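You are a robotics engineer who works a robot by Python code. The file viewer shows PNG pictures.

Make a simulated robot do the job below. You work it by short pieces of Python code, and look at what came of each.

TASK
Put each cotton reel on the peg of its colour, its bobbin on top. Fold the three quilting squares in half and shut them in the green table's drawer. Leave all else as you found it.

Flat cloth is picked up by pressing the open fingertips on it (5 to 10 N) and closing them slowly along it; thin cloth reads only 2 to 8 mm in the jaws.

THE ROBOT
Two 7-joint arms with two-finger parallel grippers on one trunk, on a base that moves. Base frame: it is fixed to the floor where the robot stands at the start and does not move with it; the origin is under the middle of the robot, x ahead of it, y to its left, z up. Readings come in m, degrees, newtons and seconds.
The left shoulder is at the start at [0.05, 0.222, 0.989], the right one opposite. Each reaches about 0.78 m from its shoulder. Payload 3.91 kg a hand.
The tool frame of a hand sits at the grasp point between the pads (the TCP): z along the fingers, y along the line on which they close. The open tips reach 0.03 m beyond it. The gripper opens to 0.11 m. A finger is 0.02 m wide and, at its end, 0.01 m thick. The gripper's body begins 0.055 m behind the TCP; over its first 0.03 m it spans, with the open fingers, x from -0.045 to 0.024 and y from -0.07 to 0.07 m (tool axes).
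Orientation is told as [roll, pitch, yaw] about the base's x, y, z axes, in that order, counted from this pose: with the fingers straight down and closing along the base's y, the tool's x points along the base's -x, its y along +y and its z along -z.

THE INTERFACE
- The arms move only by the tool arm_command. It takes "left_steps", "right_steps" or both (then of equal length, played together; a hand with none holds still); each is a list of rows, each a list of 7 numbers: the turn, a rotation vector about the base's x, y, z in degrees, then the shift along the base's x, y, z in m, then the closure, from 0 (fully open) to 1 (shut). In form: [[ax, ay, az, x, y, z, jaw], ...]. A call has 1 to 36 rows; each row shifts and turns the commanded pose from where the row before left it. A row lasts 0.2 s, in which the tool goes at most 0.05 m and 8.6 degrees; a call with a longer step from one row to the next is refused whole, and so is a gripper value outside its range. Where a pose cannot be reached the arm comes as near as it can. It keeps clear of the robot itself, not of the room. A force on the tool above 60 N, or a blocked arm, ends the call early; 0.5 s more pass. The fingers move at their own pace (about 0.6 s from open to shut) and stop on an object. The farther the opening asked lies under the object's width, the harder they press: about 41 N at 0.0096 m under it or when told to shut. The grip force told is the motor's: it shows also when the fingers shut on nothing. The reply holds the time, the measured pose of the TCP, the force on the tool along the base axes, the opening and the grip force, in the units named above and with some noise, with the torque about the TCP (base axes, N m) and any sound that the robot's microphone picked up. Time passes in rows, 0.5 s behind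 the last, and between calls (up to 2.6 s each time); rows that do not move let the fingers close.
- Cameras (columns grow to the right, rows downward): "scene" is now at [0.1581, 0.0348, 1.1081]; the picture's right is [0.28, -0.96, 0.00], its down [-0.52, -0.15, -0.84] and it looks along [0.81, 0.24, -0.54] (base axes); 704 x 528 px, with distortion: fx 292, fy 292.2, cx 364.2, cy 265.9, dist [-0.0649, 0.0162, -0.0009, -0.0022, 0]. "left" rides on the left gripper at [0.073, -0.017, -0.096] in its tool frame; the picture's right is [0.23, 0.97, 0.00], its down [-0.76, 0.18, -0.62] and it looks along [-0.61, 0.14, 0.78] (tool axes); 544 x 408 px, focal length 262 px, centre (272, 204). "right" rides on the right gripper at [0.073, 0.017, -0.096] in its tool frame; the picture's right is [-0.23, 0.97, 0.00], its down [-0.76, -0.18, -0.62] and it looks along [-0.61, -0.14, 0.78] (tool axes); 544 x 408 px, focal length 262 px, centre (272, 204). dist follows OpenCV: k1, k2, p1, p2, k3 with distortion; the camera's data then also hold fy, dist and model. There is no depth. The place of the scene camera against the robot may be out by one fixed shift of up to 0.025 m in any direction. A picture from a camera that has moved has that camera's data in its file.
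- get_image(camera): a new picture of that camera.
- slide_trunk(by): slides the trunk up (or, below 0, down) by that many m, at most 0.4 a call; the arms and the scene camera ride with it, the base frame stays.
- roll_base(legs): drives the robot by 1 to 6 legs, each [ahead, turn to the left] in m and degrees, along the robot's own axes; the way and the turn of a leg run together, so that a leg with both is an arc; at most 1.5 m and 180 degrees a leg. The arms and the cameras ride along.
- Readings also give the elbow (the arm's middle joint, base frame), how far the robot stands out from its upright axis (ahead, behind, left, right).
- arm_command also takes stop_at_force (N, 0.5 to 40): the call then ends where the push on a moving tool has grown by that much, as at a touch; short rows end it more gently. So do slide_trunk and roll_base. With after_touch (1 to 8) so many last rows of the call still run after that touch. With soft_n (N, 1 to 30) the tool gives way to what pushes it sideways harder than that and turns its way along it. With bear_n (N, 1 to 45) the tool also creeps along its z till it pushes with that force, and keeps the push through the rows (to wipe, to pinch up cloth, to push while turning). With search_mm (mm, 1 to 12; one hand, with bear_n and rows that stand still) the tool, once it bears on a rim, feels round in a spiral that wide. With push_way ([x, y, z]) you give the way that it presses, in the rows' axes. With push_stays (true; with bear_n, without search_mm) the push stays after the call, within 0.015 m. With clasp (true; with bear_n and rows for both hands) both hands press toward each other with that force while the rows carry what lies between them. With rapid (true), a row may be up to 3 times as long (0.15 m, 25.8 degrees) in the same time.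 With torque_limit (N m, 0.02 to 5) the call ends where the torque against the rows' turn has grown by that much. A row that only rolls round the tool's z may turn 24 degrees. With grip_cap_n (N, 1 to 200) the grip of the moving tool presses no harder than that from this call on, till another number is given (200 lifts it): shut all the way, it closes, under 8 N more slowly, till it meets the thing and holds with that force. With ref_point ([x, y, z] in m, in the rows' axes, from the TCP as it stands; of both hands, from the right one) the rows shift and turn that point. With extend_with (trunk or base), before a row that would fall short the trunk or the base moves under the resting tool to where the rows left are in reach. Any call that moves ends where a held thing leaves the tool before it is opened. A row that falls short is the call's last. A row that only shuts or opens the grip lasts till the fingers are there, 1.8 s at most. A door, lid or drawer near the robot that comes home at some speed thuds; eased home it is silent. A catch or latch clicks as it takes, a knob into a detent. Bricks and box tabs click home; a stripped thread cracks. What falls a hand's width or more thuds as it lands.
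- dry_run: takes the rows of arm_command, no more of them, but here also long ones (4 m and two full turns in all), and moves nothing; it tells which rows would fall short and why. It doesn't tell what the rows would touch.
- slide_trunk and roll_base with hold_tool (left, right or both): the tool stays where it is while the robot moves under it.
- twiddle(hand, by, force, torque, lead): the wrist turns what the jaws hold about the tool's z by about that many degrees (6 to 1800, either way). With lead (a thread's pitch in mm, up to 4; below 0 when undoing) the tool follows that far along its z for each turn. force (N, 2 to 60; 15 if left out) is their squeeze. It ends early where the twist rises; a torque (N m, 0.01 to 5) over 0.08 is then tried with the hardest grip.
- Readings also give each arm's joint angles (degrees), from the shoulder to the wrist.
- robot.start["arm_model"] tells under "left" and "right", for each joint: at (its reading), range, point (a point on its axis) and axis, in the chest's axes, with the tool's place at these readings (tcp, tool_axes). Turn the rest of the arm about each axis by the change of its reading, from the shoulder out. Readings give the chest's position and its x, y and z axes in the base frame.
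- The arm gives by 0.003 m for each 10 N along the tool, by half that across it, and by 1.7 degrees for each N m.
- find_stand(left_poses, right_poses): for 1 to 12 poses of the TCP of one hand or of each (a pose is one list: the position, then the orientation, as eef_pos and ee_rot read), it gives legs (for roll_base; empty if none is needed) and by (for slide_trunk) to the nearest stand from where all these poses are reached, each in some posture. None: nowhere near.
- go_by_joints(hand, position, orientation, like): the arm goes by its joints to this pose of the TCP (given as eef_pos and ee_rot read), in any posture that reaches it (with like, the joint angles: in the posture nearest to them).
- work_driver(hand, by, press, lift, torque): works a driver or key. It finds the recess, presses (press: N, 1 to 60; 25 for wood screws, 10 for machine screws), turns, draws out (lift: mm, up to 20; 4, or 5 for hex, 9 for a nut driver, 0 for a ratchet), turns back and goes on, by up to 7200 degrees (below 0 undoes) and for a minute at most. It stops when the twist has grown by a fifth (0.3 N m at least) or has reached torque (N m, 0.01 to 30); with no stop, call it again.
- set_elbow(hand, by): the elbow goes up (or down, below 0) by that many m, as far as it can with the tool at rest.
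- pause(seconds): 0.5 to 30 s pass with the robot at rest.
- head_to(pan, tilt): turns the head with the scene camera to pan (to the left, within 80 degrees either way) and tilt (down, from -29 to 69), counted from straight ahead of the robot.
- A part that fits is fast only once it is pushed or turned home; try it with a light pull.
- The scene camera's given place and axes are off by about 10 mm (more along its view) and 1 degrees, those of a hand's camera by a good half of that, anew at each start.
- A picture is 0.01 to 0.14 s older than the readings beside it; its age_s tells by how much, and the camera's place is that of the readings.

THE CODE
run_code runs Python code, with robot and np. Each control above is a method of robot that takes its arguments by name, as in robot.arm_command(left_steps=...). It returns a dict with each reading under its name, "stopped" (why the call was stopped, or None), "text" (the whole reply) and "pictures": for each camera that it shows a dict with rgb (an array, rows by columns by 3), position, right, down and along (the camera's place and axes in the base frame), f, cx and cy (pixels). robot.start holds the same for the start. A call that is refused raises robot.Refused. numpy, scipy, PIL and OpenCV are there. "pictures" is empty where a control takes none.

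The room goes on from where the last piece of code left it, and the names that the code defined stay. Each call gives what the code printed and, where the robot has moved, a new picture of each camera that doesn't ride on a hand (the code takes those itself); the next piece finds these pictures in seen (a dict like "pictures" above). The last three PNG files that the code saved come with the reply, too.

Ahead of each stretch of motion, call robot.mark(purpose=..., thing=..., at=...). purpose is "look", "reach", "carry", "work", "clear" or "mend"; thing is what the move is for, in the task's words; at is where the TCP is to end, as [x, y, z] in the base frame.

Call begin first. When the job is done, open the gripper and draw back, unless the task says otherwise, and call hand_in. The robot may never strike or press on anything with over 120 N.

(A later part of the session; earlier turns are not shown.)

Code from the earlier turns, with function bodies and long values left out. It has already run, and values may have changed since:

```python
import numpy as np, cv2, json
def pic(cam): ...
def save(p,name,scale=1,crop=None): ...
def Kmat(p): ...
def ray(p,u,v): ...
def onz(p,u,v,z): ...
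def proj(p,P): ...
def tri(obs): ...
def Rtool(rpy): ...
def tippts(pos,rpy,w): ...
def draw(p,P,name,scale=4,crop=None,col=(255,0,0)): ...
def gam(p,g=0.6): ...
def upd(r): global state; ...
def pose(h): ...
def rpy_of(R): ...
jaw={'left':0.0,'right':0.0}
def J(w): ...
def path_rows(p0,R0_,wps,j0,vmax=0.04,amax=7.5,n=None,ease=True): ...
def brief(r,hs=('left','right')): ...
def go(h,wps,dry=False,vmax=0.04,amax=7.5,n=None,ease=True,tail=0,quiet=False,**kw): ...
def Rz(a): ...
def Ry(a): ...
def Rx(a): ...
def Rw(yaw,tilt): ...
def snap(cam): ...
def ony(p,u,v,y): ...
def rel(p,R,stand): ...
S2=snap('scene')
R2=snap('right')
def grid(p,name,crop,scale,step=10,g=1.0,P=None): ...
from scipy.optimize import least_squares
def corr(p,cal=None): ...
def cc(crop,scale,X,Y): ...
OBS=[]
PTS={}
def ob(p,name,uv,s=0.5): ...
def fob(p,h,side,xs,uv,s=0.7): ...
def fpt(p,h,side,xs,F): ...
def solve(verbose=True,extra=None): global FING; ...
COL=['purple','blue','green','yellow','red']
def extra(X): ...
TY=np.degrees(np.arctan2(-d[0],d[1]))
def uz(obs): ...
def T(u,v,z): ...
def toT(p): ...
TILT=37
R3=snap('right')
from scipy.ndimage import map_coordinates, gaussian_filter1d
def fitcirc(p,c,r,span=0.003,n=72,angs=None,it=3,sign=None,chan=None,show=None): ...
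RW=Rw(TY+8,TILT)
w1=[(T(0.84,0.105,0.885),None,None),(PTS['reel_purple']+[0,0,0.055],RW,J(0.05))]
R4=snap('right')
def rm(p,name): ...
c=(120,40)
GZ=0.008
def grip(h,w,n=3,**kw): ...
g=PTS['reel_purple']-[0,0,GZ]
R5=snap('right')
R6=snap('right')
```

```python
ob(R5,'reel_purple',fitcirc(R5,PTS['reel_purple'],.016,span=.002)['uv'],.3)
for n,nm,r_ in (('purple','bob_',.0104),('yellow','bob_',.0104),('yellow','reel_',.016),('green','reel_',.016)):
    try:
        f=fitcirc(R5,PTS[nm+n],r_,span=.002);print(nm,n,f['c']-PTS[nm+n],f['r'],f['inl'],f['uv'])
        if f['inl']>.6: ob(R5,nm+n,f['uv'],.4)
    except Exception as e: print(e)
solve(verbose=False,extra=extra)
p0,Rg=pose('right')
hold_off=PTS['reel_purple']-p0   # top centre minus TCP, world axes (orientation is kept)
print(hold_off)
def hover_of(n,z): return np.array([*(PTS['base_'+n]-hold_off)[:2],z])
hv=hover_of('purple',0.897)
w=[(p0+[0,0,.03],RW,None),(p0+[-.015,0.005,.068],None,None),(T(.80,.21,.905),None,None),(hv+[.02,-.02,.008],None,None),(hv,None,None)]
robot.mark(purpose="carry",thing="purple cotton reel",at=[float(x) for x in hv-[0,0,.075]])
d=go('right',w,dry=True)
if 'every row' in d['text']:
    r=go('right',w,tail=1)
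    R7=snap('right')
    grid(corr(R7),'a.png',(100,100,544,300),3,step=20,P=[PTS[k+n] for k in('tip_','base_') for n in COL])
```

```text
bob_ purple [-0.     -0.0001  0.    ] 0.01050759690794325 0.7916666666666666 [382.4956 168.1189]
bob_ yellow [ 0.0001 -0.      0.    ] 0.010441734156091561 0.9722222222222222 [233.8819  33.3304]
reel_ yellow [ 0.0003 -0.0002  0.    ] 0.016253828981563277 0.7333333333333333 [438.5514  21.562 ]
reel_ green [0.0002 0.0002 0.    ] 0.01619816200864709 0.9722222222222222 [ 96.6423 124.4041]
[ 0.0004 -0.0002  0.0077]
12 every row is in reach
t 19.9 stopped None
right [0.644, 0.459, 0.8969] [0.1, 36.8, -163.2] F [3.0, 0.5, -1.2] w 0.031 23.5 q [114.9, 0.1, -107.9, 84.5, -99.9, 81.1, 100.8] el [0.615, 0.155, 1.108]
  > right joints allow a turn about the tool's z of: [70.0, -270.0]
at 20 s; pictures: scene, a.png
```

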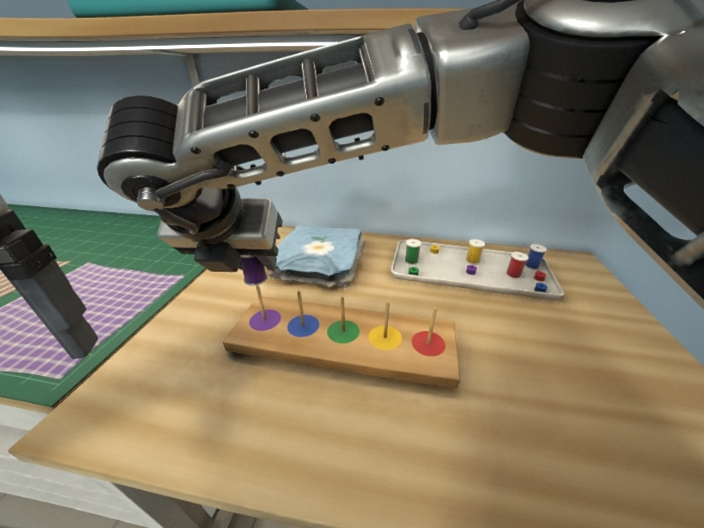

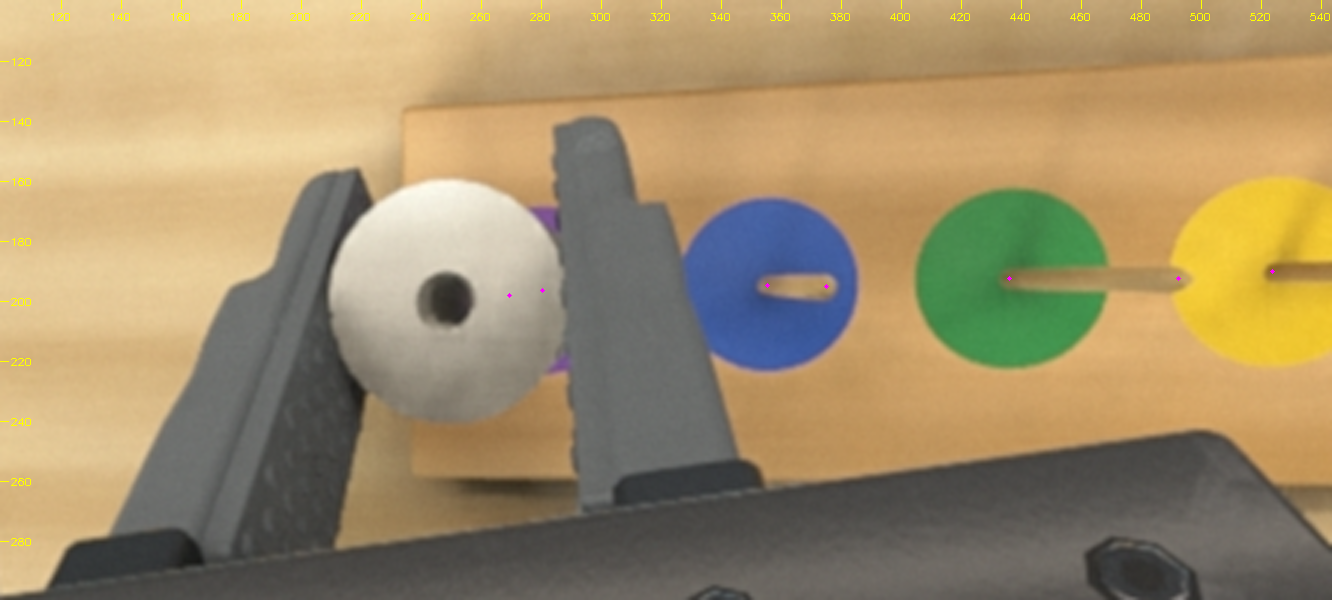

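```python
def discs(p,add=True):
    D=[]
    for n in COL:
        uv=proj(corr(p),PTS['base_'+n])[0]
        if not(15<uv[0]<529 and 15<uv[1]<260): continue
        try: f=fitcirc(p,PTS['base_'+n],.0237,span=.0025)
        except Exception: continue
        if f['inl']>.6 and abs(f['r']-.0237)<.0006:
            D.append(f['c']-PTS['base_'+n]);print('  disc',n,(D[-1]*1e3).round(2),round(f['r'],4),round(f['inl'],2))
            if add: ob(p,'base_'+n,f['uv'],.3)
    return np.mean(D,0) if D else np.zeros(3)
def align(p,n,Rg,off,H,r_):
    P,R=pose('right');top=P+R@Rg.T@off;ax=R@Rg.T@np.array([0,0,-1.])
    f=fitcirc(p,top,r_,span=.0015);h=fitcirc(p,top,.0038,span=.0015,sign=1)
    print('  held top: seen-expected mm',((f['c']-top)*1e3).round(2),'r',round(f['r'],4),round(f['inl'],2),'hole',((h['c']-top)*1e3).round(2),f['uv'])
    c=f['c'] if f['inl']>.55 else h['c']
    bot=c+ax*H
    dd=discs(p);e=(PTS['base_'+n]+dd-bot)[:2]
    print('  bottom',bot,'error to peg mm',(e*1e3).round(2));return e,bot
e,bot=align(R7,'purple',Rg,hold_off,.047,.0161)
S=snap('scene')
P,R=pose('right');top=P+R@Rg.T@hold_off
ring=lambda c,r:[c+r*np.array([np.cos(a),np.sin(a),0]) for a in np.linspace(0,2*np.pi,12,endpoint=False)]
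grid(corr(S),'a.png',(220,230,320,335),8,step=20,P=ring(bot,.016)+[PTS['tip_purple']])
```

```text
held top: seen-expected mm [-0.14  0.23  0.  ] r 0.0161 0.93 hole [0.12 0.4  0.  ] [248.1984 200.3348]
  disc blue [ 0.08 -0.09  0.  ] 0.0237 0.83
  disc green [-0.04 -0.31  0.  ] 0.0237 0.97
  disc yellow [-0.08 -0.38  0.  ] 0.0238 0.91
  bottom [0.644  0.4589 0.8576] error to peg mm [ 0.41 -0.08]
at 20 s; pictures: a.png
```

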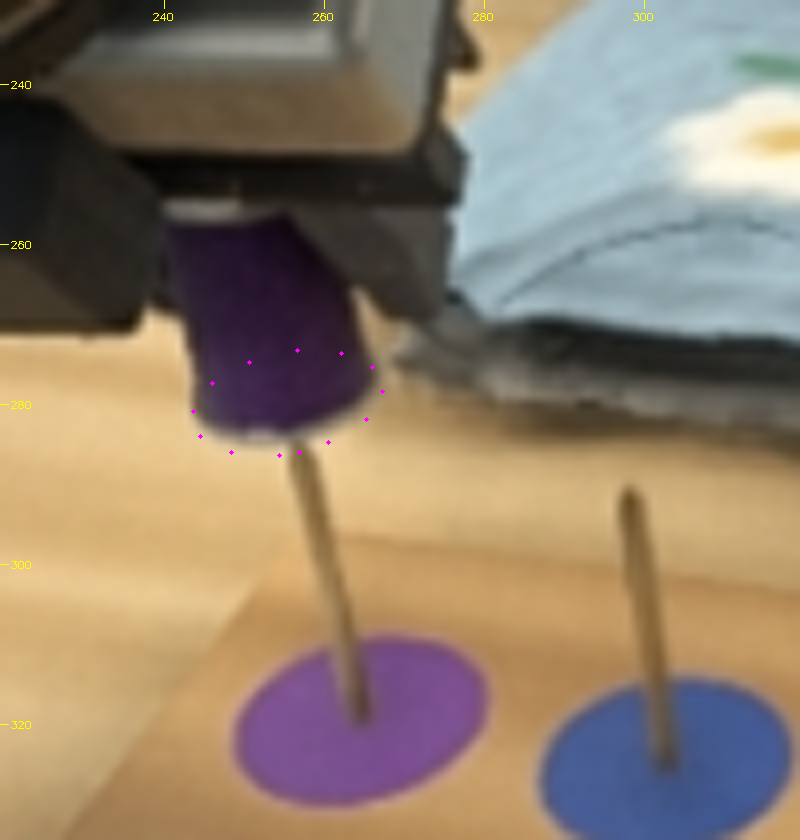

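```python
def lower(h,dxy,dz,force=6,step=0.005,**kw):
    n=int(np.ceil(abs(dz)/step));j=jaw[h]
    rows=[[0,0,0,float(dxy[0]) if i==0 else 0,float(dxy[1]) if i==0 else 0,float(-dz/n),j] for i in range(n)]
    r=upd(robot.arm_command(**{h+'_steps':rows},stop_at_force=force,**kw));brief(r,(h,));return r
r=lower('right',e,0.8969-0.8195)
R8=snap('right');grid(corr(R8),'a.png',(100,100,544,300),3,step=20,P=[PTS[k+n] for k in('tip_','base_') for n in COL])
```

```text
t 24.1 stopped None
right [0.644, 0.4586, 0.8204] [0.1, 37.0, -163.3] F [2.6, 1.2, 1.6] w 0.031 23.7 q [108.2, -1.7, -114.2, 85.9, -106.6, 75.9, 107.9] el [0.62, 0.169, 1.073]
  > right joints allow a turn about the tool's z of: [90.0, -280.0]
at 24 s; pictures: scene, a.png
```

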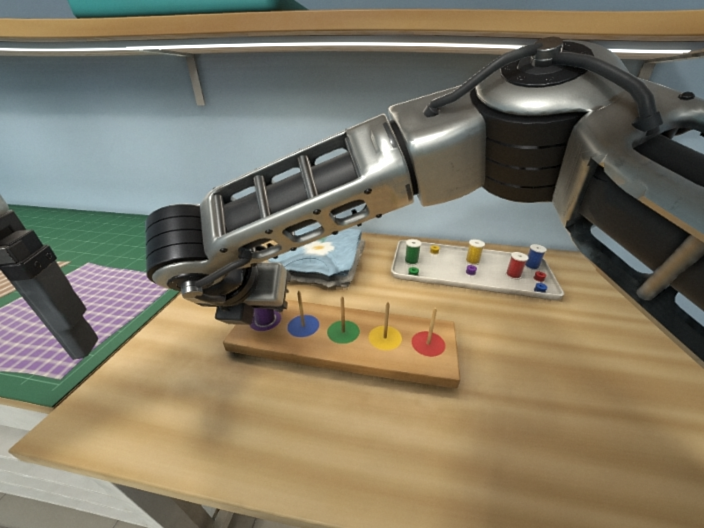

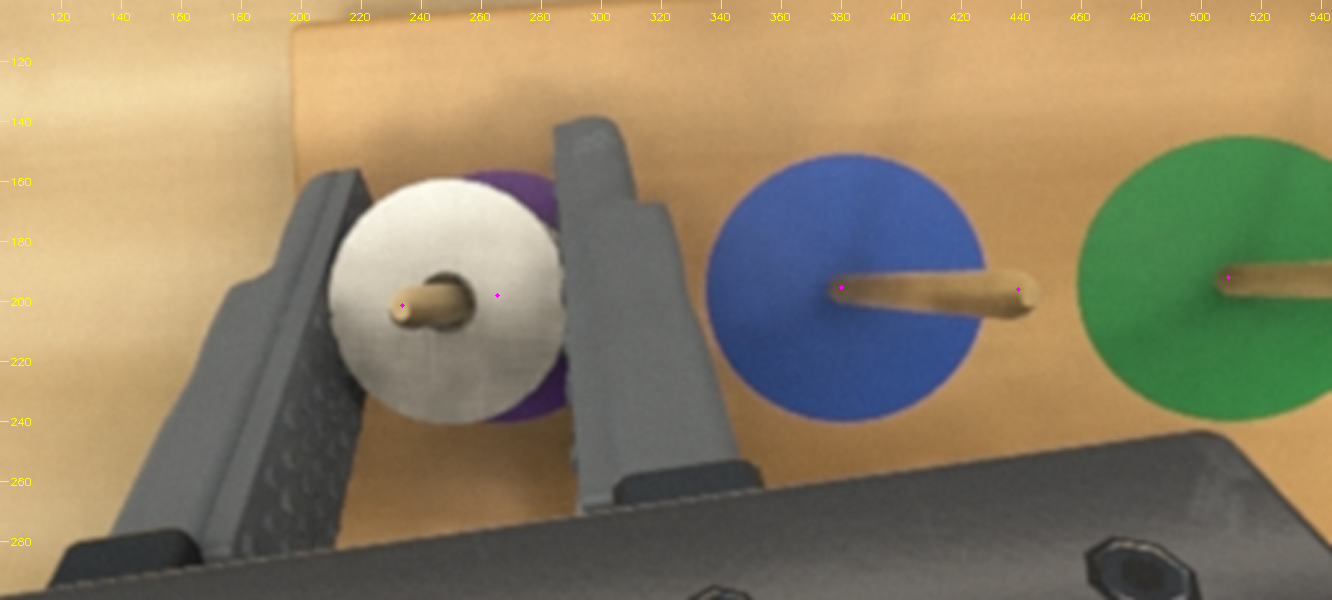

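```python
discs(R8)
ob(R8,'tip_blue',cc((100,100),3,1020,295),1.2);ob(R8,'tip_purple',cc((100,100),3,402,311),1.2);ob(R7,'tip_blue',cc((100,100),3,827,288),.8);ob(R7,'tip_green',cc((100,100),3,1179,279),.8)
solve(verbose=False,extra=extra)
print({k:v for k,v in PTS.items() if k[:4] in('base','tip_')})
print('front rim',uz([(R4,300,246.5),(S2,470,284.5)]),uz([(R5,250,270),(S2,450,281.5)]))
for z in (.772,):
    print([toT(onz(corr(R4),u,v,z)) for u,v in[(157,100),(157,190),(300,246.5),(540,257),(300,48),(540,37)]])
    print([toT(onz(corr(S2),u,v,z)) for u,v in[(563,293),(545,260),(392,271),(398,241)]])
for n in COL: print(n,toT(PTS['reel_'+n]),toT(PTS['bob_'+n]))
```

```text
disc blue [-0.26 -0.34  0.  ] 0.0238 0.96
  disc green [-0.36 -0.64  0.  ] 0.0238 0.96
{'base_blue': array([0.6524, 0.3973, 0.7832]), 'base_green': array([0.6609, 0.3359, 0.7833]), 'base_purple': array([0.644 , 0.4587, 0.7831]), 'base_red': array([0.6779, 0.2133, 0.7832]), 'base_yellow': array([0.6695, 0.2747, 0.7832]), 'tip_blue': array([0.6524, 0.3972, 0.8466]), 'tip_green': array([0.6609, 0.3358, 0.8466]), 'tip_purple': array([0.6437, 0.4588, 0.8467]), 'tip_red': array([0.6778, 0.2132, 0.8466]), 'tip_yellow': array([0.6693, 0.2746, 0.8466])}
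front rim [0.8774 0.7702] [0.8799 0.7709]
[array([0.9992, 0.1629, 0.772 ]), array([0.926, 0.167, 0.772]), array([0.8778, 0.051 , 0.772 ]), array([ 0.8687, -0.1122,  0.772 ]), array([1.0274, 0.0459, 0.772 ]), array([ 1.0164, -0.1129,  0.772 ])]
[array([ 0.877 , -0.1575,  0.772 ]), array([ 0.999 , -0.1669,  0.772 ]), array([0.8949, 0.1673, 0.772 ]), array([1.0263, 0.1628, 0.772 ])]
purple [0.9187 0.0658 0.8102] [0.9315 0.0062 0.7766]
blue [ 0.9799 -0.1324  0.8103] [ 0.8892 -0.1189  0.7766]
green [0.953  0.1294 0.8103] [0.9022 0.125  0.7766]
yellow [ 0.9781 -0.0044  0.8104] [1.0044 0.0773 0.7766]
red [ 0.9367 -0.0805  0.8103] [ 0.9321 -0.1325  0.7766]
at 24 s; pictures: none, as the robot has not moved
```

```python
GZ=0.006;WO=0.045
def release(h,w,thing):
    robot.mark(purpose="clear",thing=thing,at=[float(x) for x in pose(h)[0]])
    return grip(h,w)
def reach_reel(n,stop_above=0.0):
    p0,_=pose('right');g=PTS['reel_'+n]-[0,0,GZ]+[0,0,stop_above];a=toT(p0);b=toT(g)
    w=[(p0+[0,0,.04],RW,J(WO)),(T(a[0]+.012,a[1]-.004,.892),None,None),(T((a[0]+b[0])/2,(a[1]+b[1])/2,.897),None,None),(T(b[0]-.012,b[1]+.004,.865),None,None),(T(b[0],b[1],max(.84,b[2])),None,None),(g,None,None)]
    robot.mark(purpose="reach",thing=n+" cotton reel",at=[float(x) for x in PTS['reel_'+n]-[0,0,GZ]])
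    d=go('right',w,dry=True)
    if 'every row' not in d['text']: raise Exception('reach')
    r=go('right',w,tail=1)
    p=snap('right');look_tray(p);return p
left_reels=['green','yellow','red','blue'];left_bobs=list(COL)
def look_tray(p):
    for nm,r_,lst in(('reel_',.0161,left_reels),('bob_',.0104,left_bobs)):
        for n in lst:
            uv=proj(corr(p),PTS[nm+n])[0]
            if not(10<uv[0]<534 and 10<uv[1]<265): continue
            try: f=fitcirc(p,PTS[nm+n],r_,span=.003 if n in('blue','red') else .002)
            except Exception: continue
            ok=f['inl']>.62 and abs(f['r']-r_)<.0005
            print('  ',nm+n,((f['c']-PTS[nm+n])*1e3).round(2),round(f['r'],4),round(f['inl'],2),f['uv'].round(1),ok)
            if ok: ob(p,nm+n,f['uv'],.4)
release('right',WO,'purple cotton reel')
R9=reach_reel('green')
grid(corr(R9),'a.png',(0,0,544,300),2,step=50,P=[PTS[k+n] for k in('reel_','bob_') for n in COL])
```

```text
t 24.7 stopped None
right [0.6433, 0.4584, 0.8193] [0.1, 36.9, -162.9] F [3.0, 0.0, -0.3] w 0.0451 0.0 q [108.1, -1.7, -114.3, 86.2, -106.7, 75.7, 107.9] el [0.62, 0.169, 1.073]
  > right joints allow a turn about the tool's z of: [90.0, -280.0]
13 every row is in reach
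t 28.3 stopped None
right [0.9211, 0.2802, 0.8054] [0.1, 36.9, -162.9] F [0.0, 0.9, 1.3] w 0.0451 0.0 q [103.7, 34.5, -119.8, 75.0, -108.5, 52.9, 67.9] el [0.69, -0.002, 1.039]
  > right joints allow a turn about the tool's z of: [110.0, -240.0]
   reel_green [0.14 0.33 0.  ] 0.0161 0.99 [248.7 203. ] True
   bob_purple [0.09 0.03 0.  ] 0.0104 0.72 [522.  235.8] True
   bob_yellow [0.2  0.61 0.  ] 0.0105 0.92 [360.   93.7] True
at 28 s; pictures: scene, a.png
```

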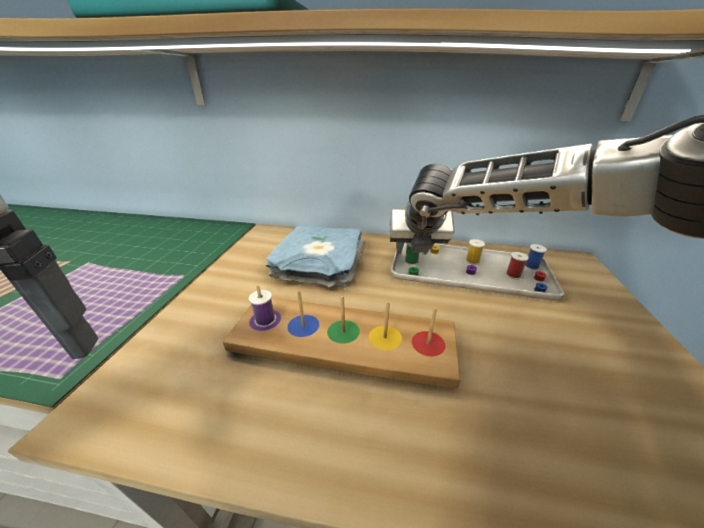

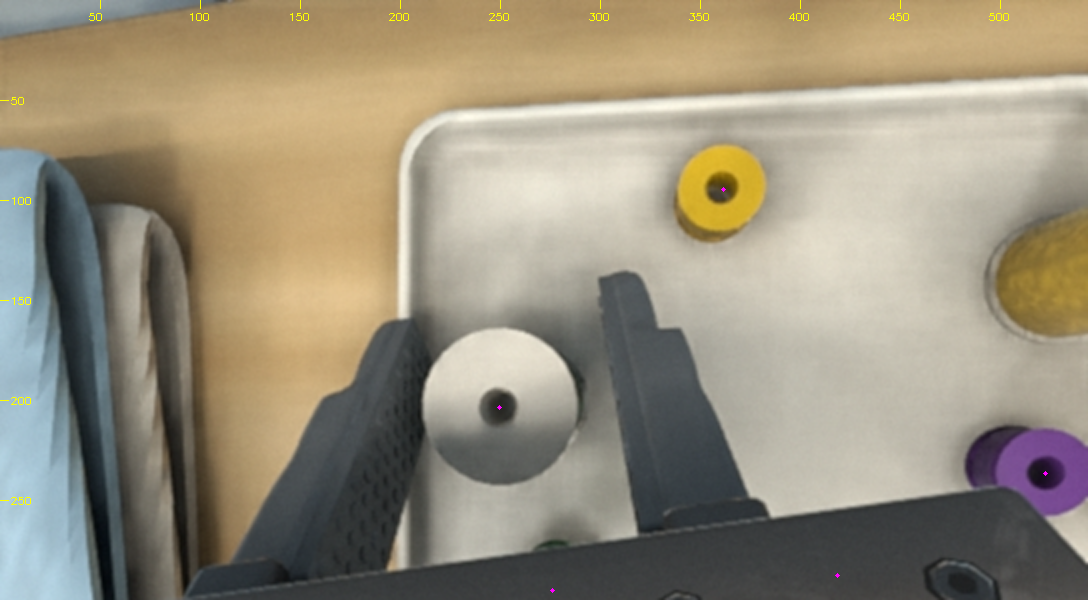

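```python
HR=0.045;ZB=0.7832;ZTIP=0.849
def take_reel(n):
    global Rg,hold_off,e
    grip('right',0.025)
    left_reels.remove(n)
    p=snap('right');p0,Rg=pose('right')
    f=fitcirc(p,PTS['reel_'+n],.0161,span=.002);hold_off=f['c']-p0;print('hold',hold_off,f['inl'],f['r'])
    zh=ZTIP+0.007+HR-hold_off[2]
    hv=hover_of(n,zh);a=toT(p0);b=toT(hv)
    w=[(p0+[0,0,.03],RW,None),(T(a[0]-.012,a[1]+.004,.872),None,None),(T((a[0]+b[0])/2,(a[1]+b[1])/2,.905),None,None),(T(b[0]+.025,b[1]-.012,zh+.008),None,None),(hv,None,None)]
    robot.mark(purpose="carry",thing=n+" cotton reel",at=[float(x) for x in hover_of(n,ZB+HR-hold_off[2])])
    d=go('right',w,dry=True)
    if 'every row' not in d['text']: raise Exception('reach')
    go('right',w,tail=1)
    p=snap('right');e,bot=align(p,n,Rg,hold_off,HR,.0161)
    grid(corr(p),'a.png',(100,100,544,300),2,step=20,P=[PTS[k+m] for k in('tip_','base_') for m in COL])
    return e,bot
def put_reel(n,e,bot):
    r=lower('right',e,bot[2]-ZB+0.0003)
    p=snap('right');grid(corr(p),'b.png',(100,100,544,300),2,step=20,P=[PTS[k+m] for k in('tip_','base_') for m in COL])
    z=pose('right')[0][2]+hold_off[2]-HR;print('reel bottom above base mm',(z-ZB)*1e3)
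    return r['stopped'] is None and z-ZB<.003
e,bot=take_reel('green')
if np.linalg.norm(e)<.002: ok=put_reel('green',e,bot);print(ok)
```

```text
t 28.9 stopped None
right [0.921, 0.2803, 0.8054] [0.1, 36.9, -162.9] F [0.4, 0.5, 1.0] w 0.0301 20.6 q [103.7, 34.5, -119.8, 75.0, -108.5, 52.9, 67.9] el [0.69, -0.002, 1.039]
  > right joints allow a turn about the tool's z of: [110.0, -240.0]
hold [-0.0009 -0.0005  0.0049] 0.8194444444444444 0.01603337346358418
10 every row is in reach
t 31.3 stopped None
right [0.6609, 0.3368, 0.8962] [0.1, 37.0, -162.9] F [1.2, 0.9, -1.0] w 0.0301 20.8 q [122.0, 21.9, -111.6, 113.7, -102.4, 80.1, 107.4] el [0.652, 0.046, 1.131]
  > right joints allow a turn about the tool's z of: [70.0, -280.0]
  held top: seen-expected mm [-0.08  0.04  0.  ] r 0.016 0.81 hole [-0.08  0.1   0.  ] [250.6091 203.2659]
  disc purple [ 0.08 -0.14  0.  ] 0.0237 0.85
  disc yellow [ 0.1  -0.25  0.  ] 0.0238 0.83
  disc red [ 0.1  -0.25  0.  ] 0.0237 0.97
  bottom [0.66   0.3363 0.8561] error to peg mm [ 0.94 -0.64]
t 34.8 stopped None
right [0.6624, 0.3365, 0.8235] [0.0, 37.0, -162.9] F [2.6, -1.3, 0.6] w 0.0301 20.9 q [113.5, 20.1, -117.0, 114.9, -113.3, 77.1, 114.9] el [0.665, 0.065, 1.093]
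  > right joints allow a turn about the tool's z of: [90.0, -290.0]
reel bottom above base mm 0.15694680281708173
True
at 35 s; pictures: scene, a.png, b.png
```

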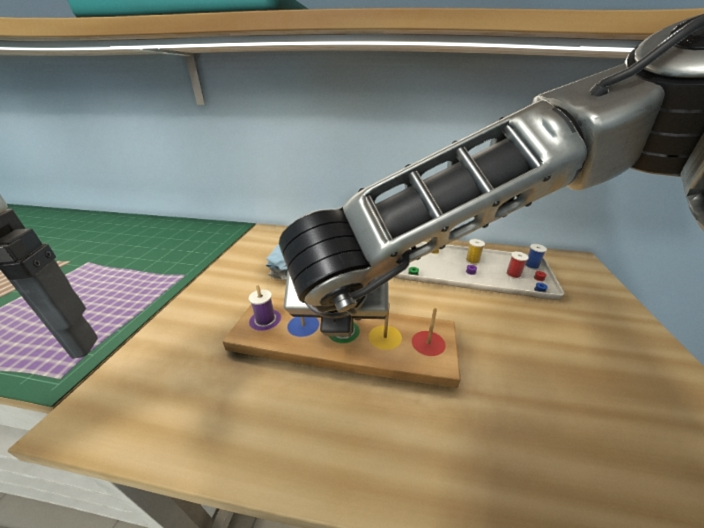

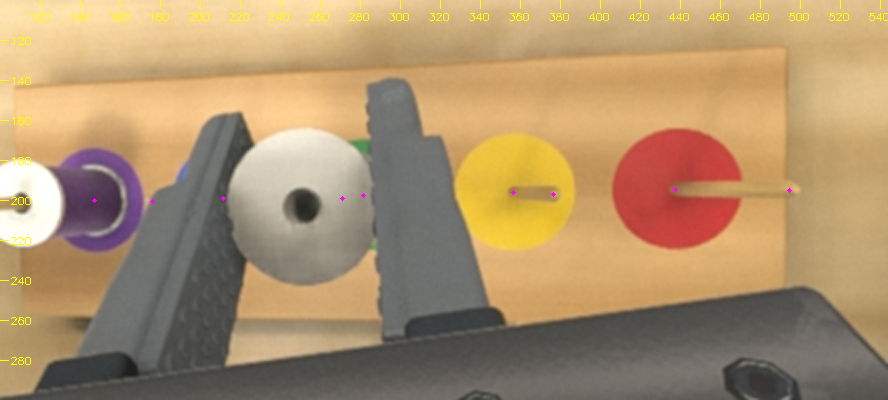

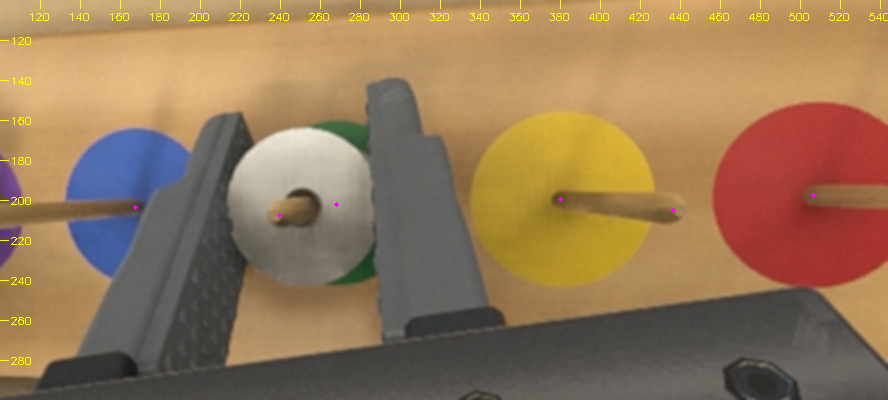

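```python
release('right',WO,'green cotton reel')
p=reach_reel('yellow')
grid(corr(p),'c.png',(0,0,544,300),2,step=50,P=[PTS[k+n] for k in('reel_','bob_') for n in COL])
f=fitcirc(p,PTS['reel_yellow'],.0161,span=.002)
if np.linalg.norm((f['c']-pose('right')[0])[:2])<.003:
    e,bot=take_reel('yellow')
    if np.linalg.norm(e)<.002: ok=put_reel('yellow',e,bot);print(ok)
```

```text
t 35.4 stopped None
right [0.6624, 0.3364, 0.8224] [0.0, 37.0, -162.9] F [1.4, -1.6, -1.7] w 0.0451 0.0 q [113.4, 20.0, -117.1, 114.9, -113.4, 77.1, 115.0] el [0.665, 0.065, 1.093]
  > right joints allow a turn about the tool's z of: [90.0, -290.0]
14 every row is in reach
t 38.6 stopped None
right [0.9664, 0.1516, 0.8037] [0.0, 37.0, -162.4] F [2.2, -0.6, 0.3] w 0.0451 0.2 q [107.3, 52.4, -123.8, 78.4, -104.8, 45.7, 51.9] el [0.678, -0.095, 1.035]
  > right joints allow a turn about the tool's z of: [120.0, -220.0]
   reel_yellow [ 0.17 -0.28  0.  ] 0.016 0.92 [247.8 201. ] True
   bob_yellow [ 0.32 -0.48  0.  ] 0.0104 0.96 [119.4 157.1] True
t 39.1 stopped None
right [0.9663, 0.1515, 0.8045] [0.0, 37.0, -162.4] F [2.2, -0.3, -0.4] w 0.0314 24.8 q [107.4, 52.4, -123.8, 78.5, -104.8, 45.8, 51.8] el [0.678, -0.095, 1.035]
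  > right joints allow a turn about the tool's z of: [120.0, -220.0]
hold [ 0.0005 -0.0001  0.0059] 0.9166666666666666 0.016060727181469007
11 every row is in reach
t 41.7 stopped None
right [0.6689, 0.2751, 0.8952] [0.0, 37.0, -162.9] F [2.7, 0.5, -1.4] w 0.0314 25.6 q [124.4, 33.9, -113.4, 125.4, -105.0, 80.7, 107.0] el [0.66, -0.017, 1.127]
  > right joints allow a turn about the tool's z of: [70.0, -280.0]
  held top: seen-expected mm [-0.2   0.06  0.  ] r 0.0161 0.9 hole [0.09 0.06 0.  ] [249.2072 199.8891]
  disc purple [ 0.16 -0.3   0.  ] 0.0237 0.78
  disc blue [ 0.25 -0.18  0.  ] 0.0235 0.86
  disc red [ 0.04 -0.21  0.  ] 0.0237 0.83
  bottom [0.6692 0.275  0.8561] error to peg mm [ 0.46 -0.54]
t 45.1 stopped None
right [0.6697, 0.2749, 0.8221] [0.0, 37.1, -162.9] F [1.2, 1.5, 0.9] w 0.0314 24.9 q [116.5, 31.2, -120.8, 126.6, -117.4, 76.9, 115.8] el [0.674, 0.006, 1.096]
  > right joints allow a turn about the tool's z of: [90.0, -300.0]
reel bottom above base mm -0.20679551288327325
True
at 45 s; pictures: scene, c.png, a.png, b.png
```

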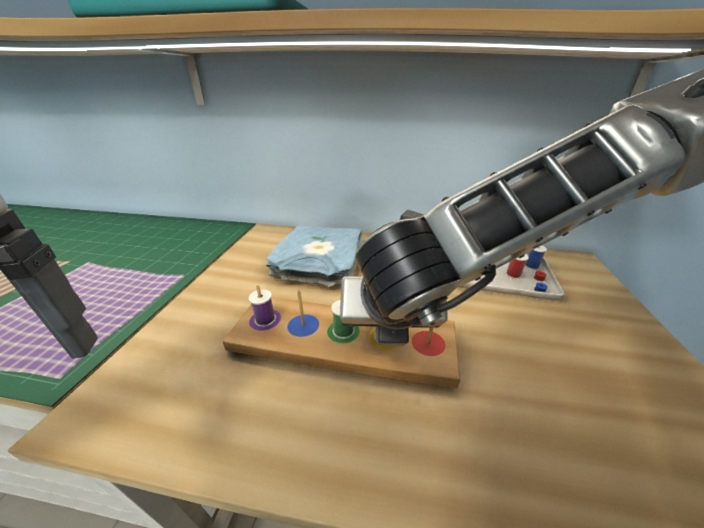

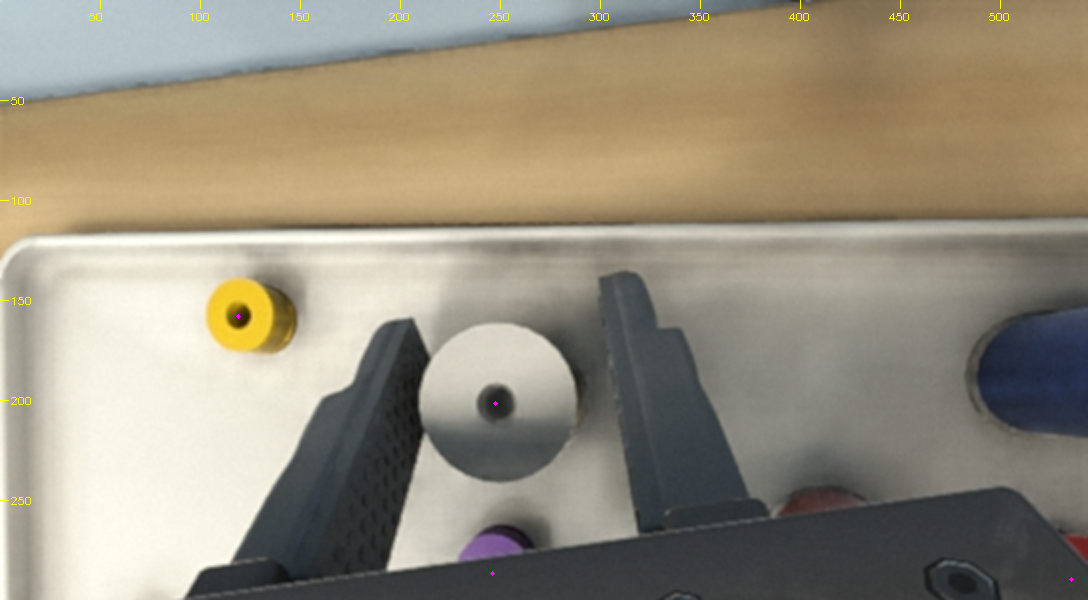

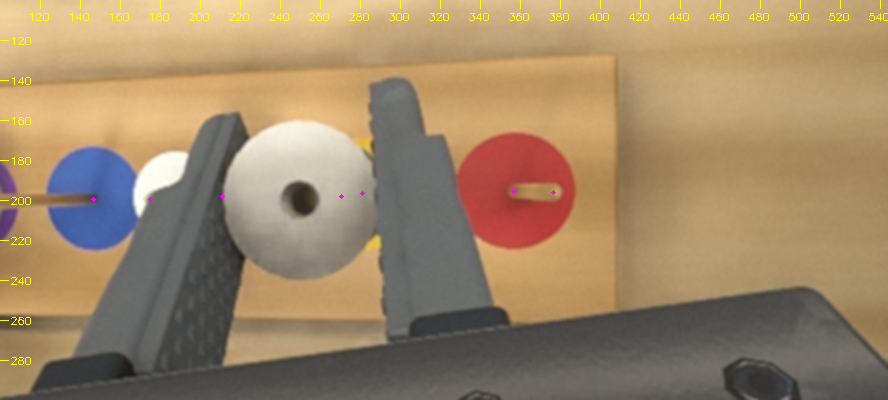

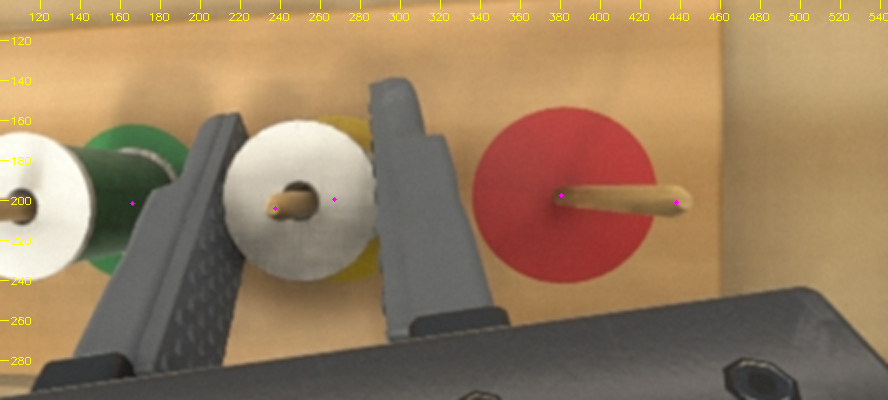

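```python
release('right',WO,'yellow cotton reel')
p=reach_reel('red')
grid(corr(p),'c.png',(0,0,544,300),2,step=50,P=[PTS[k+n] for k in('reel_','bob_') for n in COL])
Rred=p
f=fitcirc(p,PTS['reel_red'],.0161,span=.003);PTS['reel_red']=f['c']
if np.linalg.norm((f['c']-pose('right')[0])[:2])<.003:
    e,bot=take_reel('red')
    if np.linalg.norm(e)<.002: ok=put_reel('red',e,bot);print(ok)
```

```text
t 45.6 stopped None
right [0.6696, 0.2749, 0.8209] [0.0, 37.1, -162.9] F [0.5, 1.9, -0.1] w 0.0451 0.1 q [116.4, 31.1, -120.8, 126.6, -117.6, 76.9, 115.9] el [0.674, 0.006, 1.095]
  > right joints allow a turn about the tool's z of: [90.0, -300.0]
13 every row is in reach
t 48.6 stopped None
right [0.9374, 0.0704, 0.8042] [-0.1, 37.1, -162.9] F [2.7, 0.4, -0.7] w 0.0451 0.0 q [110.9, 69.6, -123.0, 92.1, -110.9, 48.5, 48.9] el [0.642, -0.174, 1.02]
  > right joints allow a turn about the tool's z of: [120.0, -220.0]
   reel_red [ 0.42 -1.25  0.  ] 0.016 0.9 [252.2 199.7] True
   reel_blue [ 0.07 -0.4   0.  ] 0.0162 0.97 [382.3  77.7] True
   bob_purple [-0.05 -0.62  0.  ] 0.0104 0.94 [116.7 214.1] True
   bob_red [-0.28 -0.25  0.  ] 0.0103 0.64 [366.1 204.4] True
t 49.2 stopped None
right [0.9372, 0.0706, 0.8045] [-0.1, 37.1, -162.9] F [2.9, -0.1, -0.3] w 0.031 24.4 q [111.0, 69.6, -123.0, 92.1, -110.9, 48.5, 48.9] el [0.642, -0.174, 1.02]
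  > right joints allow a turn about the tool's z of: [120.0, -220.0]
hold [ 0.0006 -0.0001  0.0058] 0.9305555555555556 0.015973681628146042
11 every row is in reach
t 51.8 stopped None
right [0.6774, 0.2133, 0.8953] [0.0, 36.8, -162.9] F [3.8, 1.2, -1.4] w 0.031 23.9 q [122.4, 49.2, -110.2, 134.8, -108.3, 85.2, 101.2] el [0.663, -0.089, 1.094]
  > right joints allow a turn about the tool's z of: [70.0, -280.0]
  held top: seen-expected mm [-0.15 -0.19  0.  ] r 0.016 0.92 hole [ 0.13 -0.13  0.  ] [249.4512 199.5518]
  disc purple [-0.03 -0.9   0.  ] 0.0236 0.78
  disc blue [ 0.04 -0.73  0.  ] 0.0235 0.71
  disc green [ 0.01 -0.54  0.  ] 0.0236 0.64
  bottom [0.6777 0.2129 0.8561] error to peg mm [ 0.25 -0.32]
t 55.3 stopped None
right [0.6775, 0.2127, 0.8228] [0.0, 36.8, -162.9] F [1.8, -1.2, 1.6] w 0.031 24.2 q [112.8, 47.6, -117.5, 136.3, -123.2, 81.7, 108.9] el [0.677, -0.0739, 1.062]
  > right joints allow a turn about the tool's z of: [70.0, -290.0]
reel bottom above base mm 0.3763313683800007
True
at 55 s; pictures: scene, c.png, a.png, b.png
```

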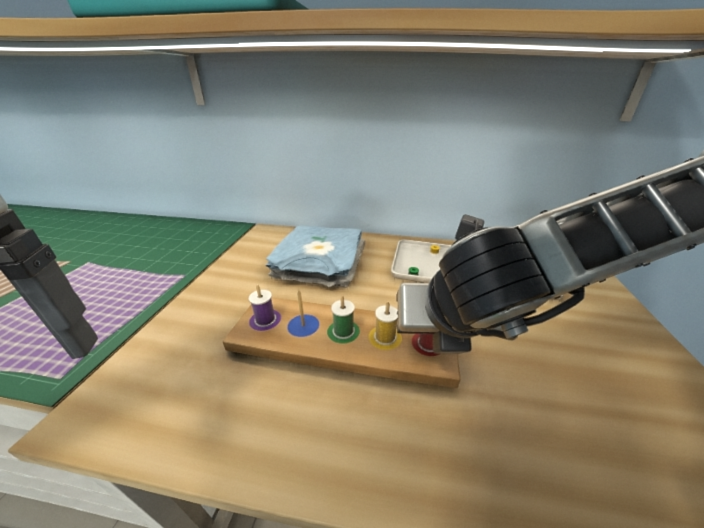

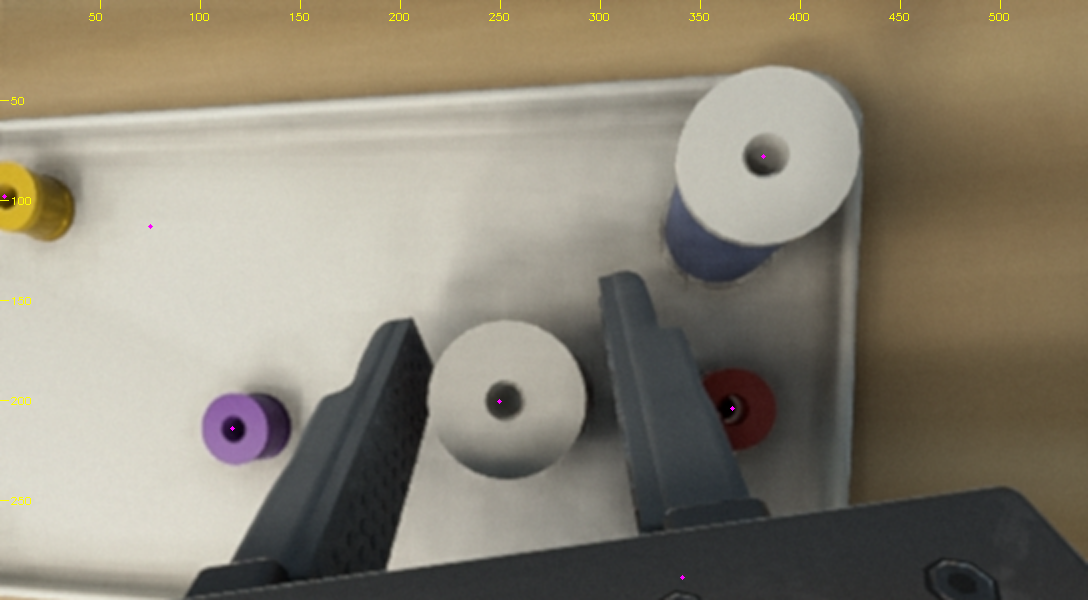

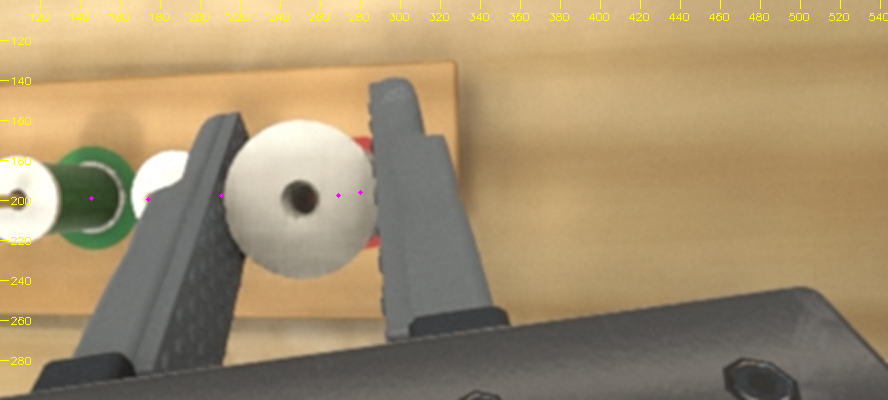

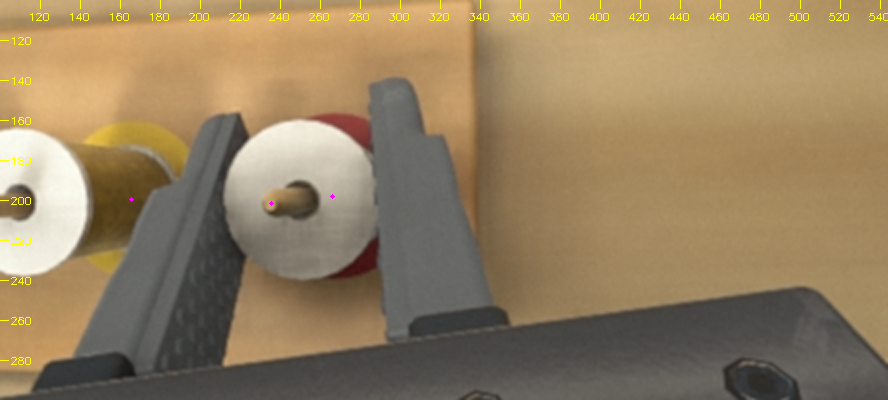

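```python
release('right',WO,'red cotton reel')
p=reach_reel('blue')
grid(corr(p),'c.png',(0,0,544,300),2,step=50,P=[PTS[k+n] for k in('reel_','bob_') for n in COL])
Rblue=p
f=fitcirc(p,PTS['reel_blue'],.0161,span=.003);PTS['reel_blue']=f['c']
if np.linalg.norm((f['c']-pose('right')[0])[:2])<.003:
    e,bot=take_reel('blue')
    if np.linalg.norm(e)<.002: ok=put_reel('blue',e,bot);print(ok)
```

```text
t 55.9 stopped None
right [0.6773, 0.2126, 0.8219] [0.0, 36.8, -162.9] F [2.8, -0.3, -0.9] w 0.0451 0.0 q [112.7, 47.6, -117.6, 136.4, -123.3, 81.7, 109.0] el [0.678, -0.073, 1.062]
  > right joints allow a turn about the tool's z of: [70.0, -290.0]
14 every row is in reach
t 59.4 stopped None
right [0.9893, 0.0259, 0.8041] [-0.1, 37.1, -162.9] F [2.2, 0.7, -0.7] w 0.0451 0.1 q [105.9, 68.6, -118.8, 76.5, -99.2, 44.1, 30.5] el [0.647, -0.168, 1.013]
  > right joints allow a turn about the tool's z of: [140.0, -200.0]
   reel_blue [ 0.39 -0.44  0.  ] 0.016 0.92 [249.4 201.9] True
t 59.9 stopped None
right [0.9889, 0.0262, 0.8042] [-0.1, 37.1, -162.8] F [1.5, 0.6, -0.9] w 0.0301 20.6 q [105.9, 68.6, -118.8, 76.6, -99.2, 44.1, 30.6] el [0.646, -0.169, 1.013]
  > right joints allow a turn about the tool's z of: [140.0, -200.0]
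hold [-0.0001 -0.0004  0.0061] 0.7916666666666666 0.015977238768651408
16 every row is in reach
t 63.7 stopped None
right [0.6529, 0.3982, 0.8942] [0.0, 36.9, -162.9] F [2.5, 1.6, -0.8] w 0.0301 20.1 q [115.7, 11.9, -107.0, 100.5, -103.5, 82.8, 104.8] el [0.645, 0.102, 1.111]
  > right joints allow a turn about the tool's z of: [70.0, -270.0]
  held top: seen-expected mm [-0.18 -0.23  0.  ] r 0.016 0.81 hole [ 0.19 -0.1   0.  ] [249.7715 201.3526]
  disc yellow [ 0.07 -0.3   0.  ] 0.0238 0.74
  disc red [ 0.08 -0.59  0.  ] 0.0237 0.7
  bottom [0.6525 0.3975 0.8553] error to peg mm [-0.04 -0.7 ]
t 67.1 stopped None
right [0.6532, 0.397, 0.8226] [0.0, 36.9, -162.9] F [2.9, -0.8, -0.5] w 0.0301 20.2 q [109.5, 10.1, -113.3, 101.8, -111.0, 78.3, 111.6] el [0.651, 0.116, 1.079]
  > right joints allow a turn about the tool's z of: [90.0, -290.0]
reel bottom above base mm 0.48572025016013765
True
at 67 s; pictures: scene, c.png, a.png, b.png
```

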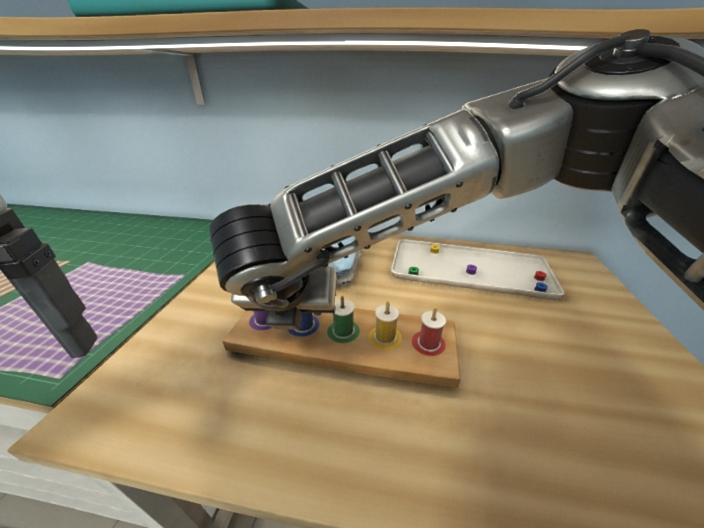

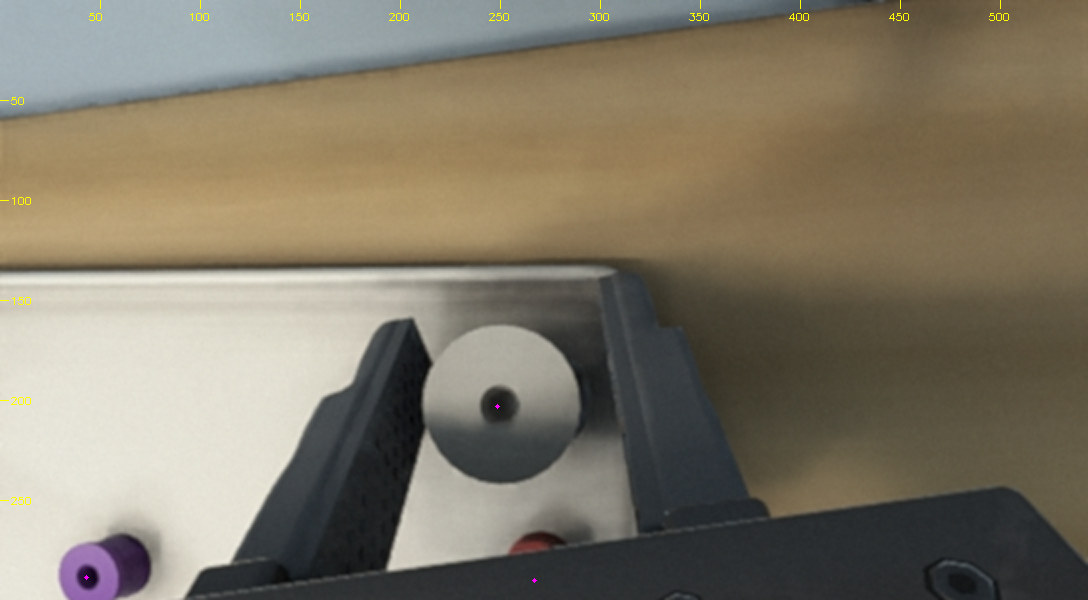

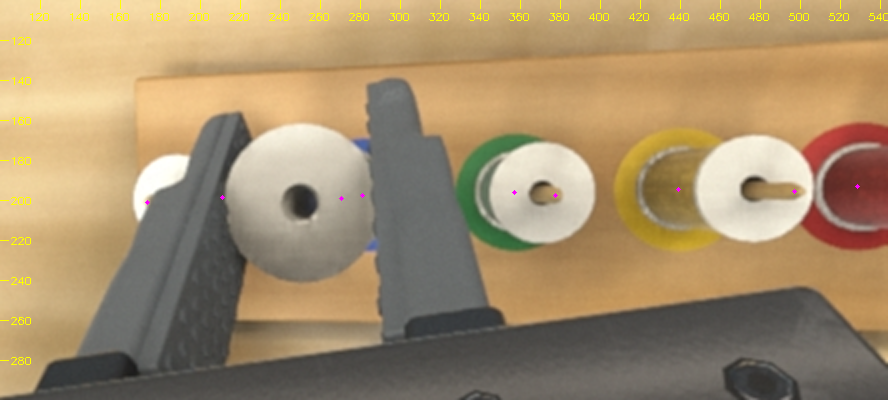

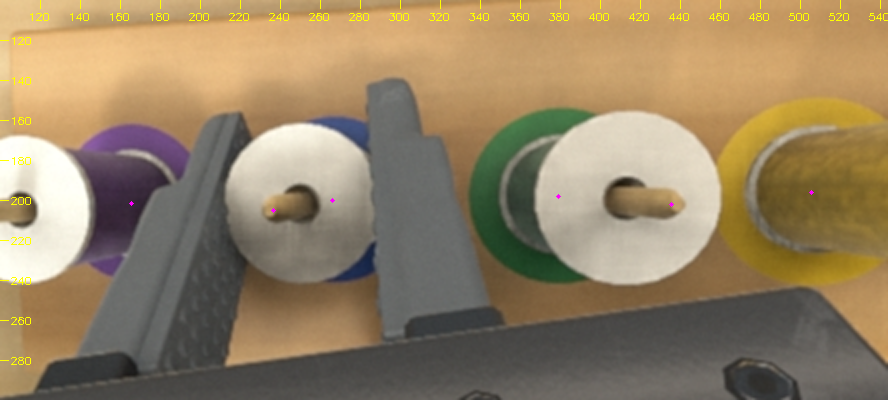

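```python
print([toT(onz(corr(Rred),u,v,.772)) for u,v in[(427,130),(424,204),(421,250)]],[toT(onz(corr(Rred),u,v,.7653)) for u,v in[(413,130),(410,204)]])
ZF=0.7653;HB=0.0113;ZBT=0.7766;WB=0.033
fwd=Rz(TY+8)[:,0]
def bob_grasp(n): return np.array([*(PTS['bob_'+n]-fwd*0.0108)[:2],0.7968])
def reach_bob(n,w_=WB,w_up=None):
    p0,_=pose('right');g=bob_grasp(n);a=toT(p0);b=toT(g)
    z1=max(.892,a[2]+.025)
    w=[(np.array([p0[0],p0[1],max(p0[2]+.02,.862)]),RW,J(w_up) if w_up else None),(T(a[0]+.012,a[1]-.004,z1),None,None),(T((a[0]+b[0])/2,(a[1]+b[1])/2,.885),None,J(w_)),(T(b[0]-.012,b[1]+.004,.84),None,None),(T(b[0],b[1],.815),None,None),(g,None,None)]
    robot.mark(purpose="reach",thing=n+" bobbin",at=[float(x) for x in g])
    d=go('right',w,dry=True)
    if 'every row' not in d['text']: raise Exception('reach')
    r=go('right',w,tail=1)
    p=snap('right');look_tray(p);return p
release('right',WO,'blue cotton reel')
p=reach_bob('purple')
grid(corr(p),'c.png',(140,100,400,260),4,step=20,P=[PTS['bob_'+n] for n in COL])
```

```text
[array([ 0.9676, -0.1639,  0.772 ]), array([ 0.9307, -0.1617,  0.772 ]), array([ 0.9074, -0.1598,  0.772 ])] [array([ 0.9695, -0.1599,  0.7653]), array([ 0.9306, -0.1575,  0.7653])]
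t 67.7 stopped None
right [0.6531, 0.397, 0.8226] [0.0, 36.9, -162.9] F [3.0, -0.7, -0.7] w 0.0451 0.1 q [109.5, 10.1, -113.3, 101.9, -111.0, 78.3, 111.6] el [0.651, 0.116, 1.079]
  > right joints allow a turn about the tool's z of: [90.0, -290.0]
13 every row is in reach
t 70.7 stopped None
right [0.9086, 0.1517, 0.7957] [0.3, 36.8, -162.6] F [2.0, -0.4, -1.7] w 0.033 0.0 q [108.9, 58.3, -123.3, 95.1, -116.2, 51.6, 65.3] el [0.667, -0.124, 1.033]
  > right joints allow a turn about the tool's z of: [110.0, -240.0]
   bob_purple [-0.03 -0.23  0.  ] 0.0104 0.97 [256.2 178.7] True
   bob_green [ 0.25 -0.99  0.  ] 0.0104 0.82 [ 51.9 240.9] True
   bob_yellow [-0.08 -0.36  0.  ] 0.0103 0.96 [116.7  45.5] True
at 71 s; pictures: scene, c.png
```

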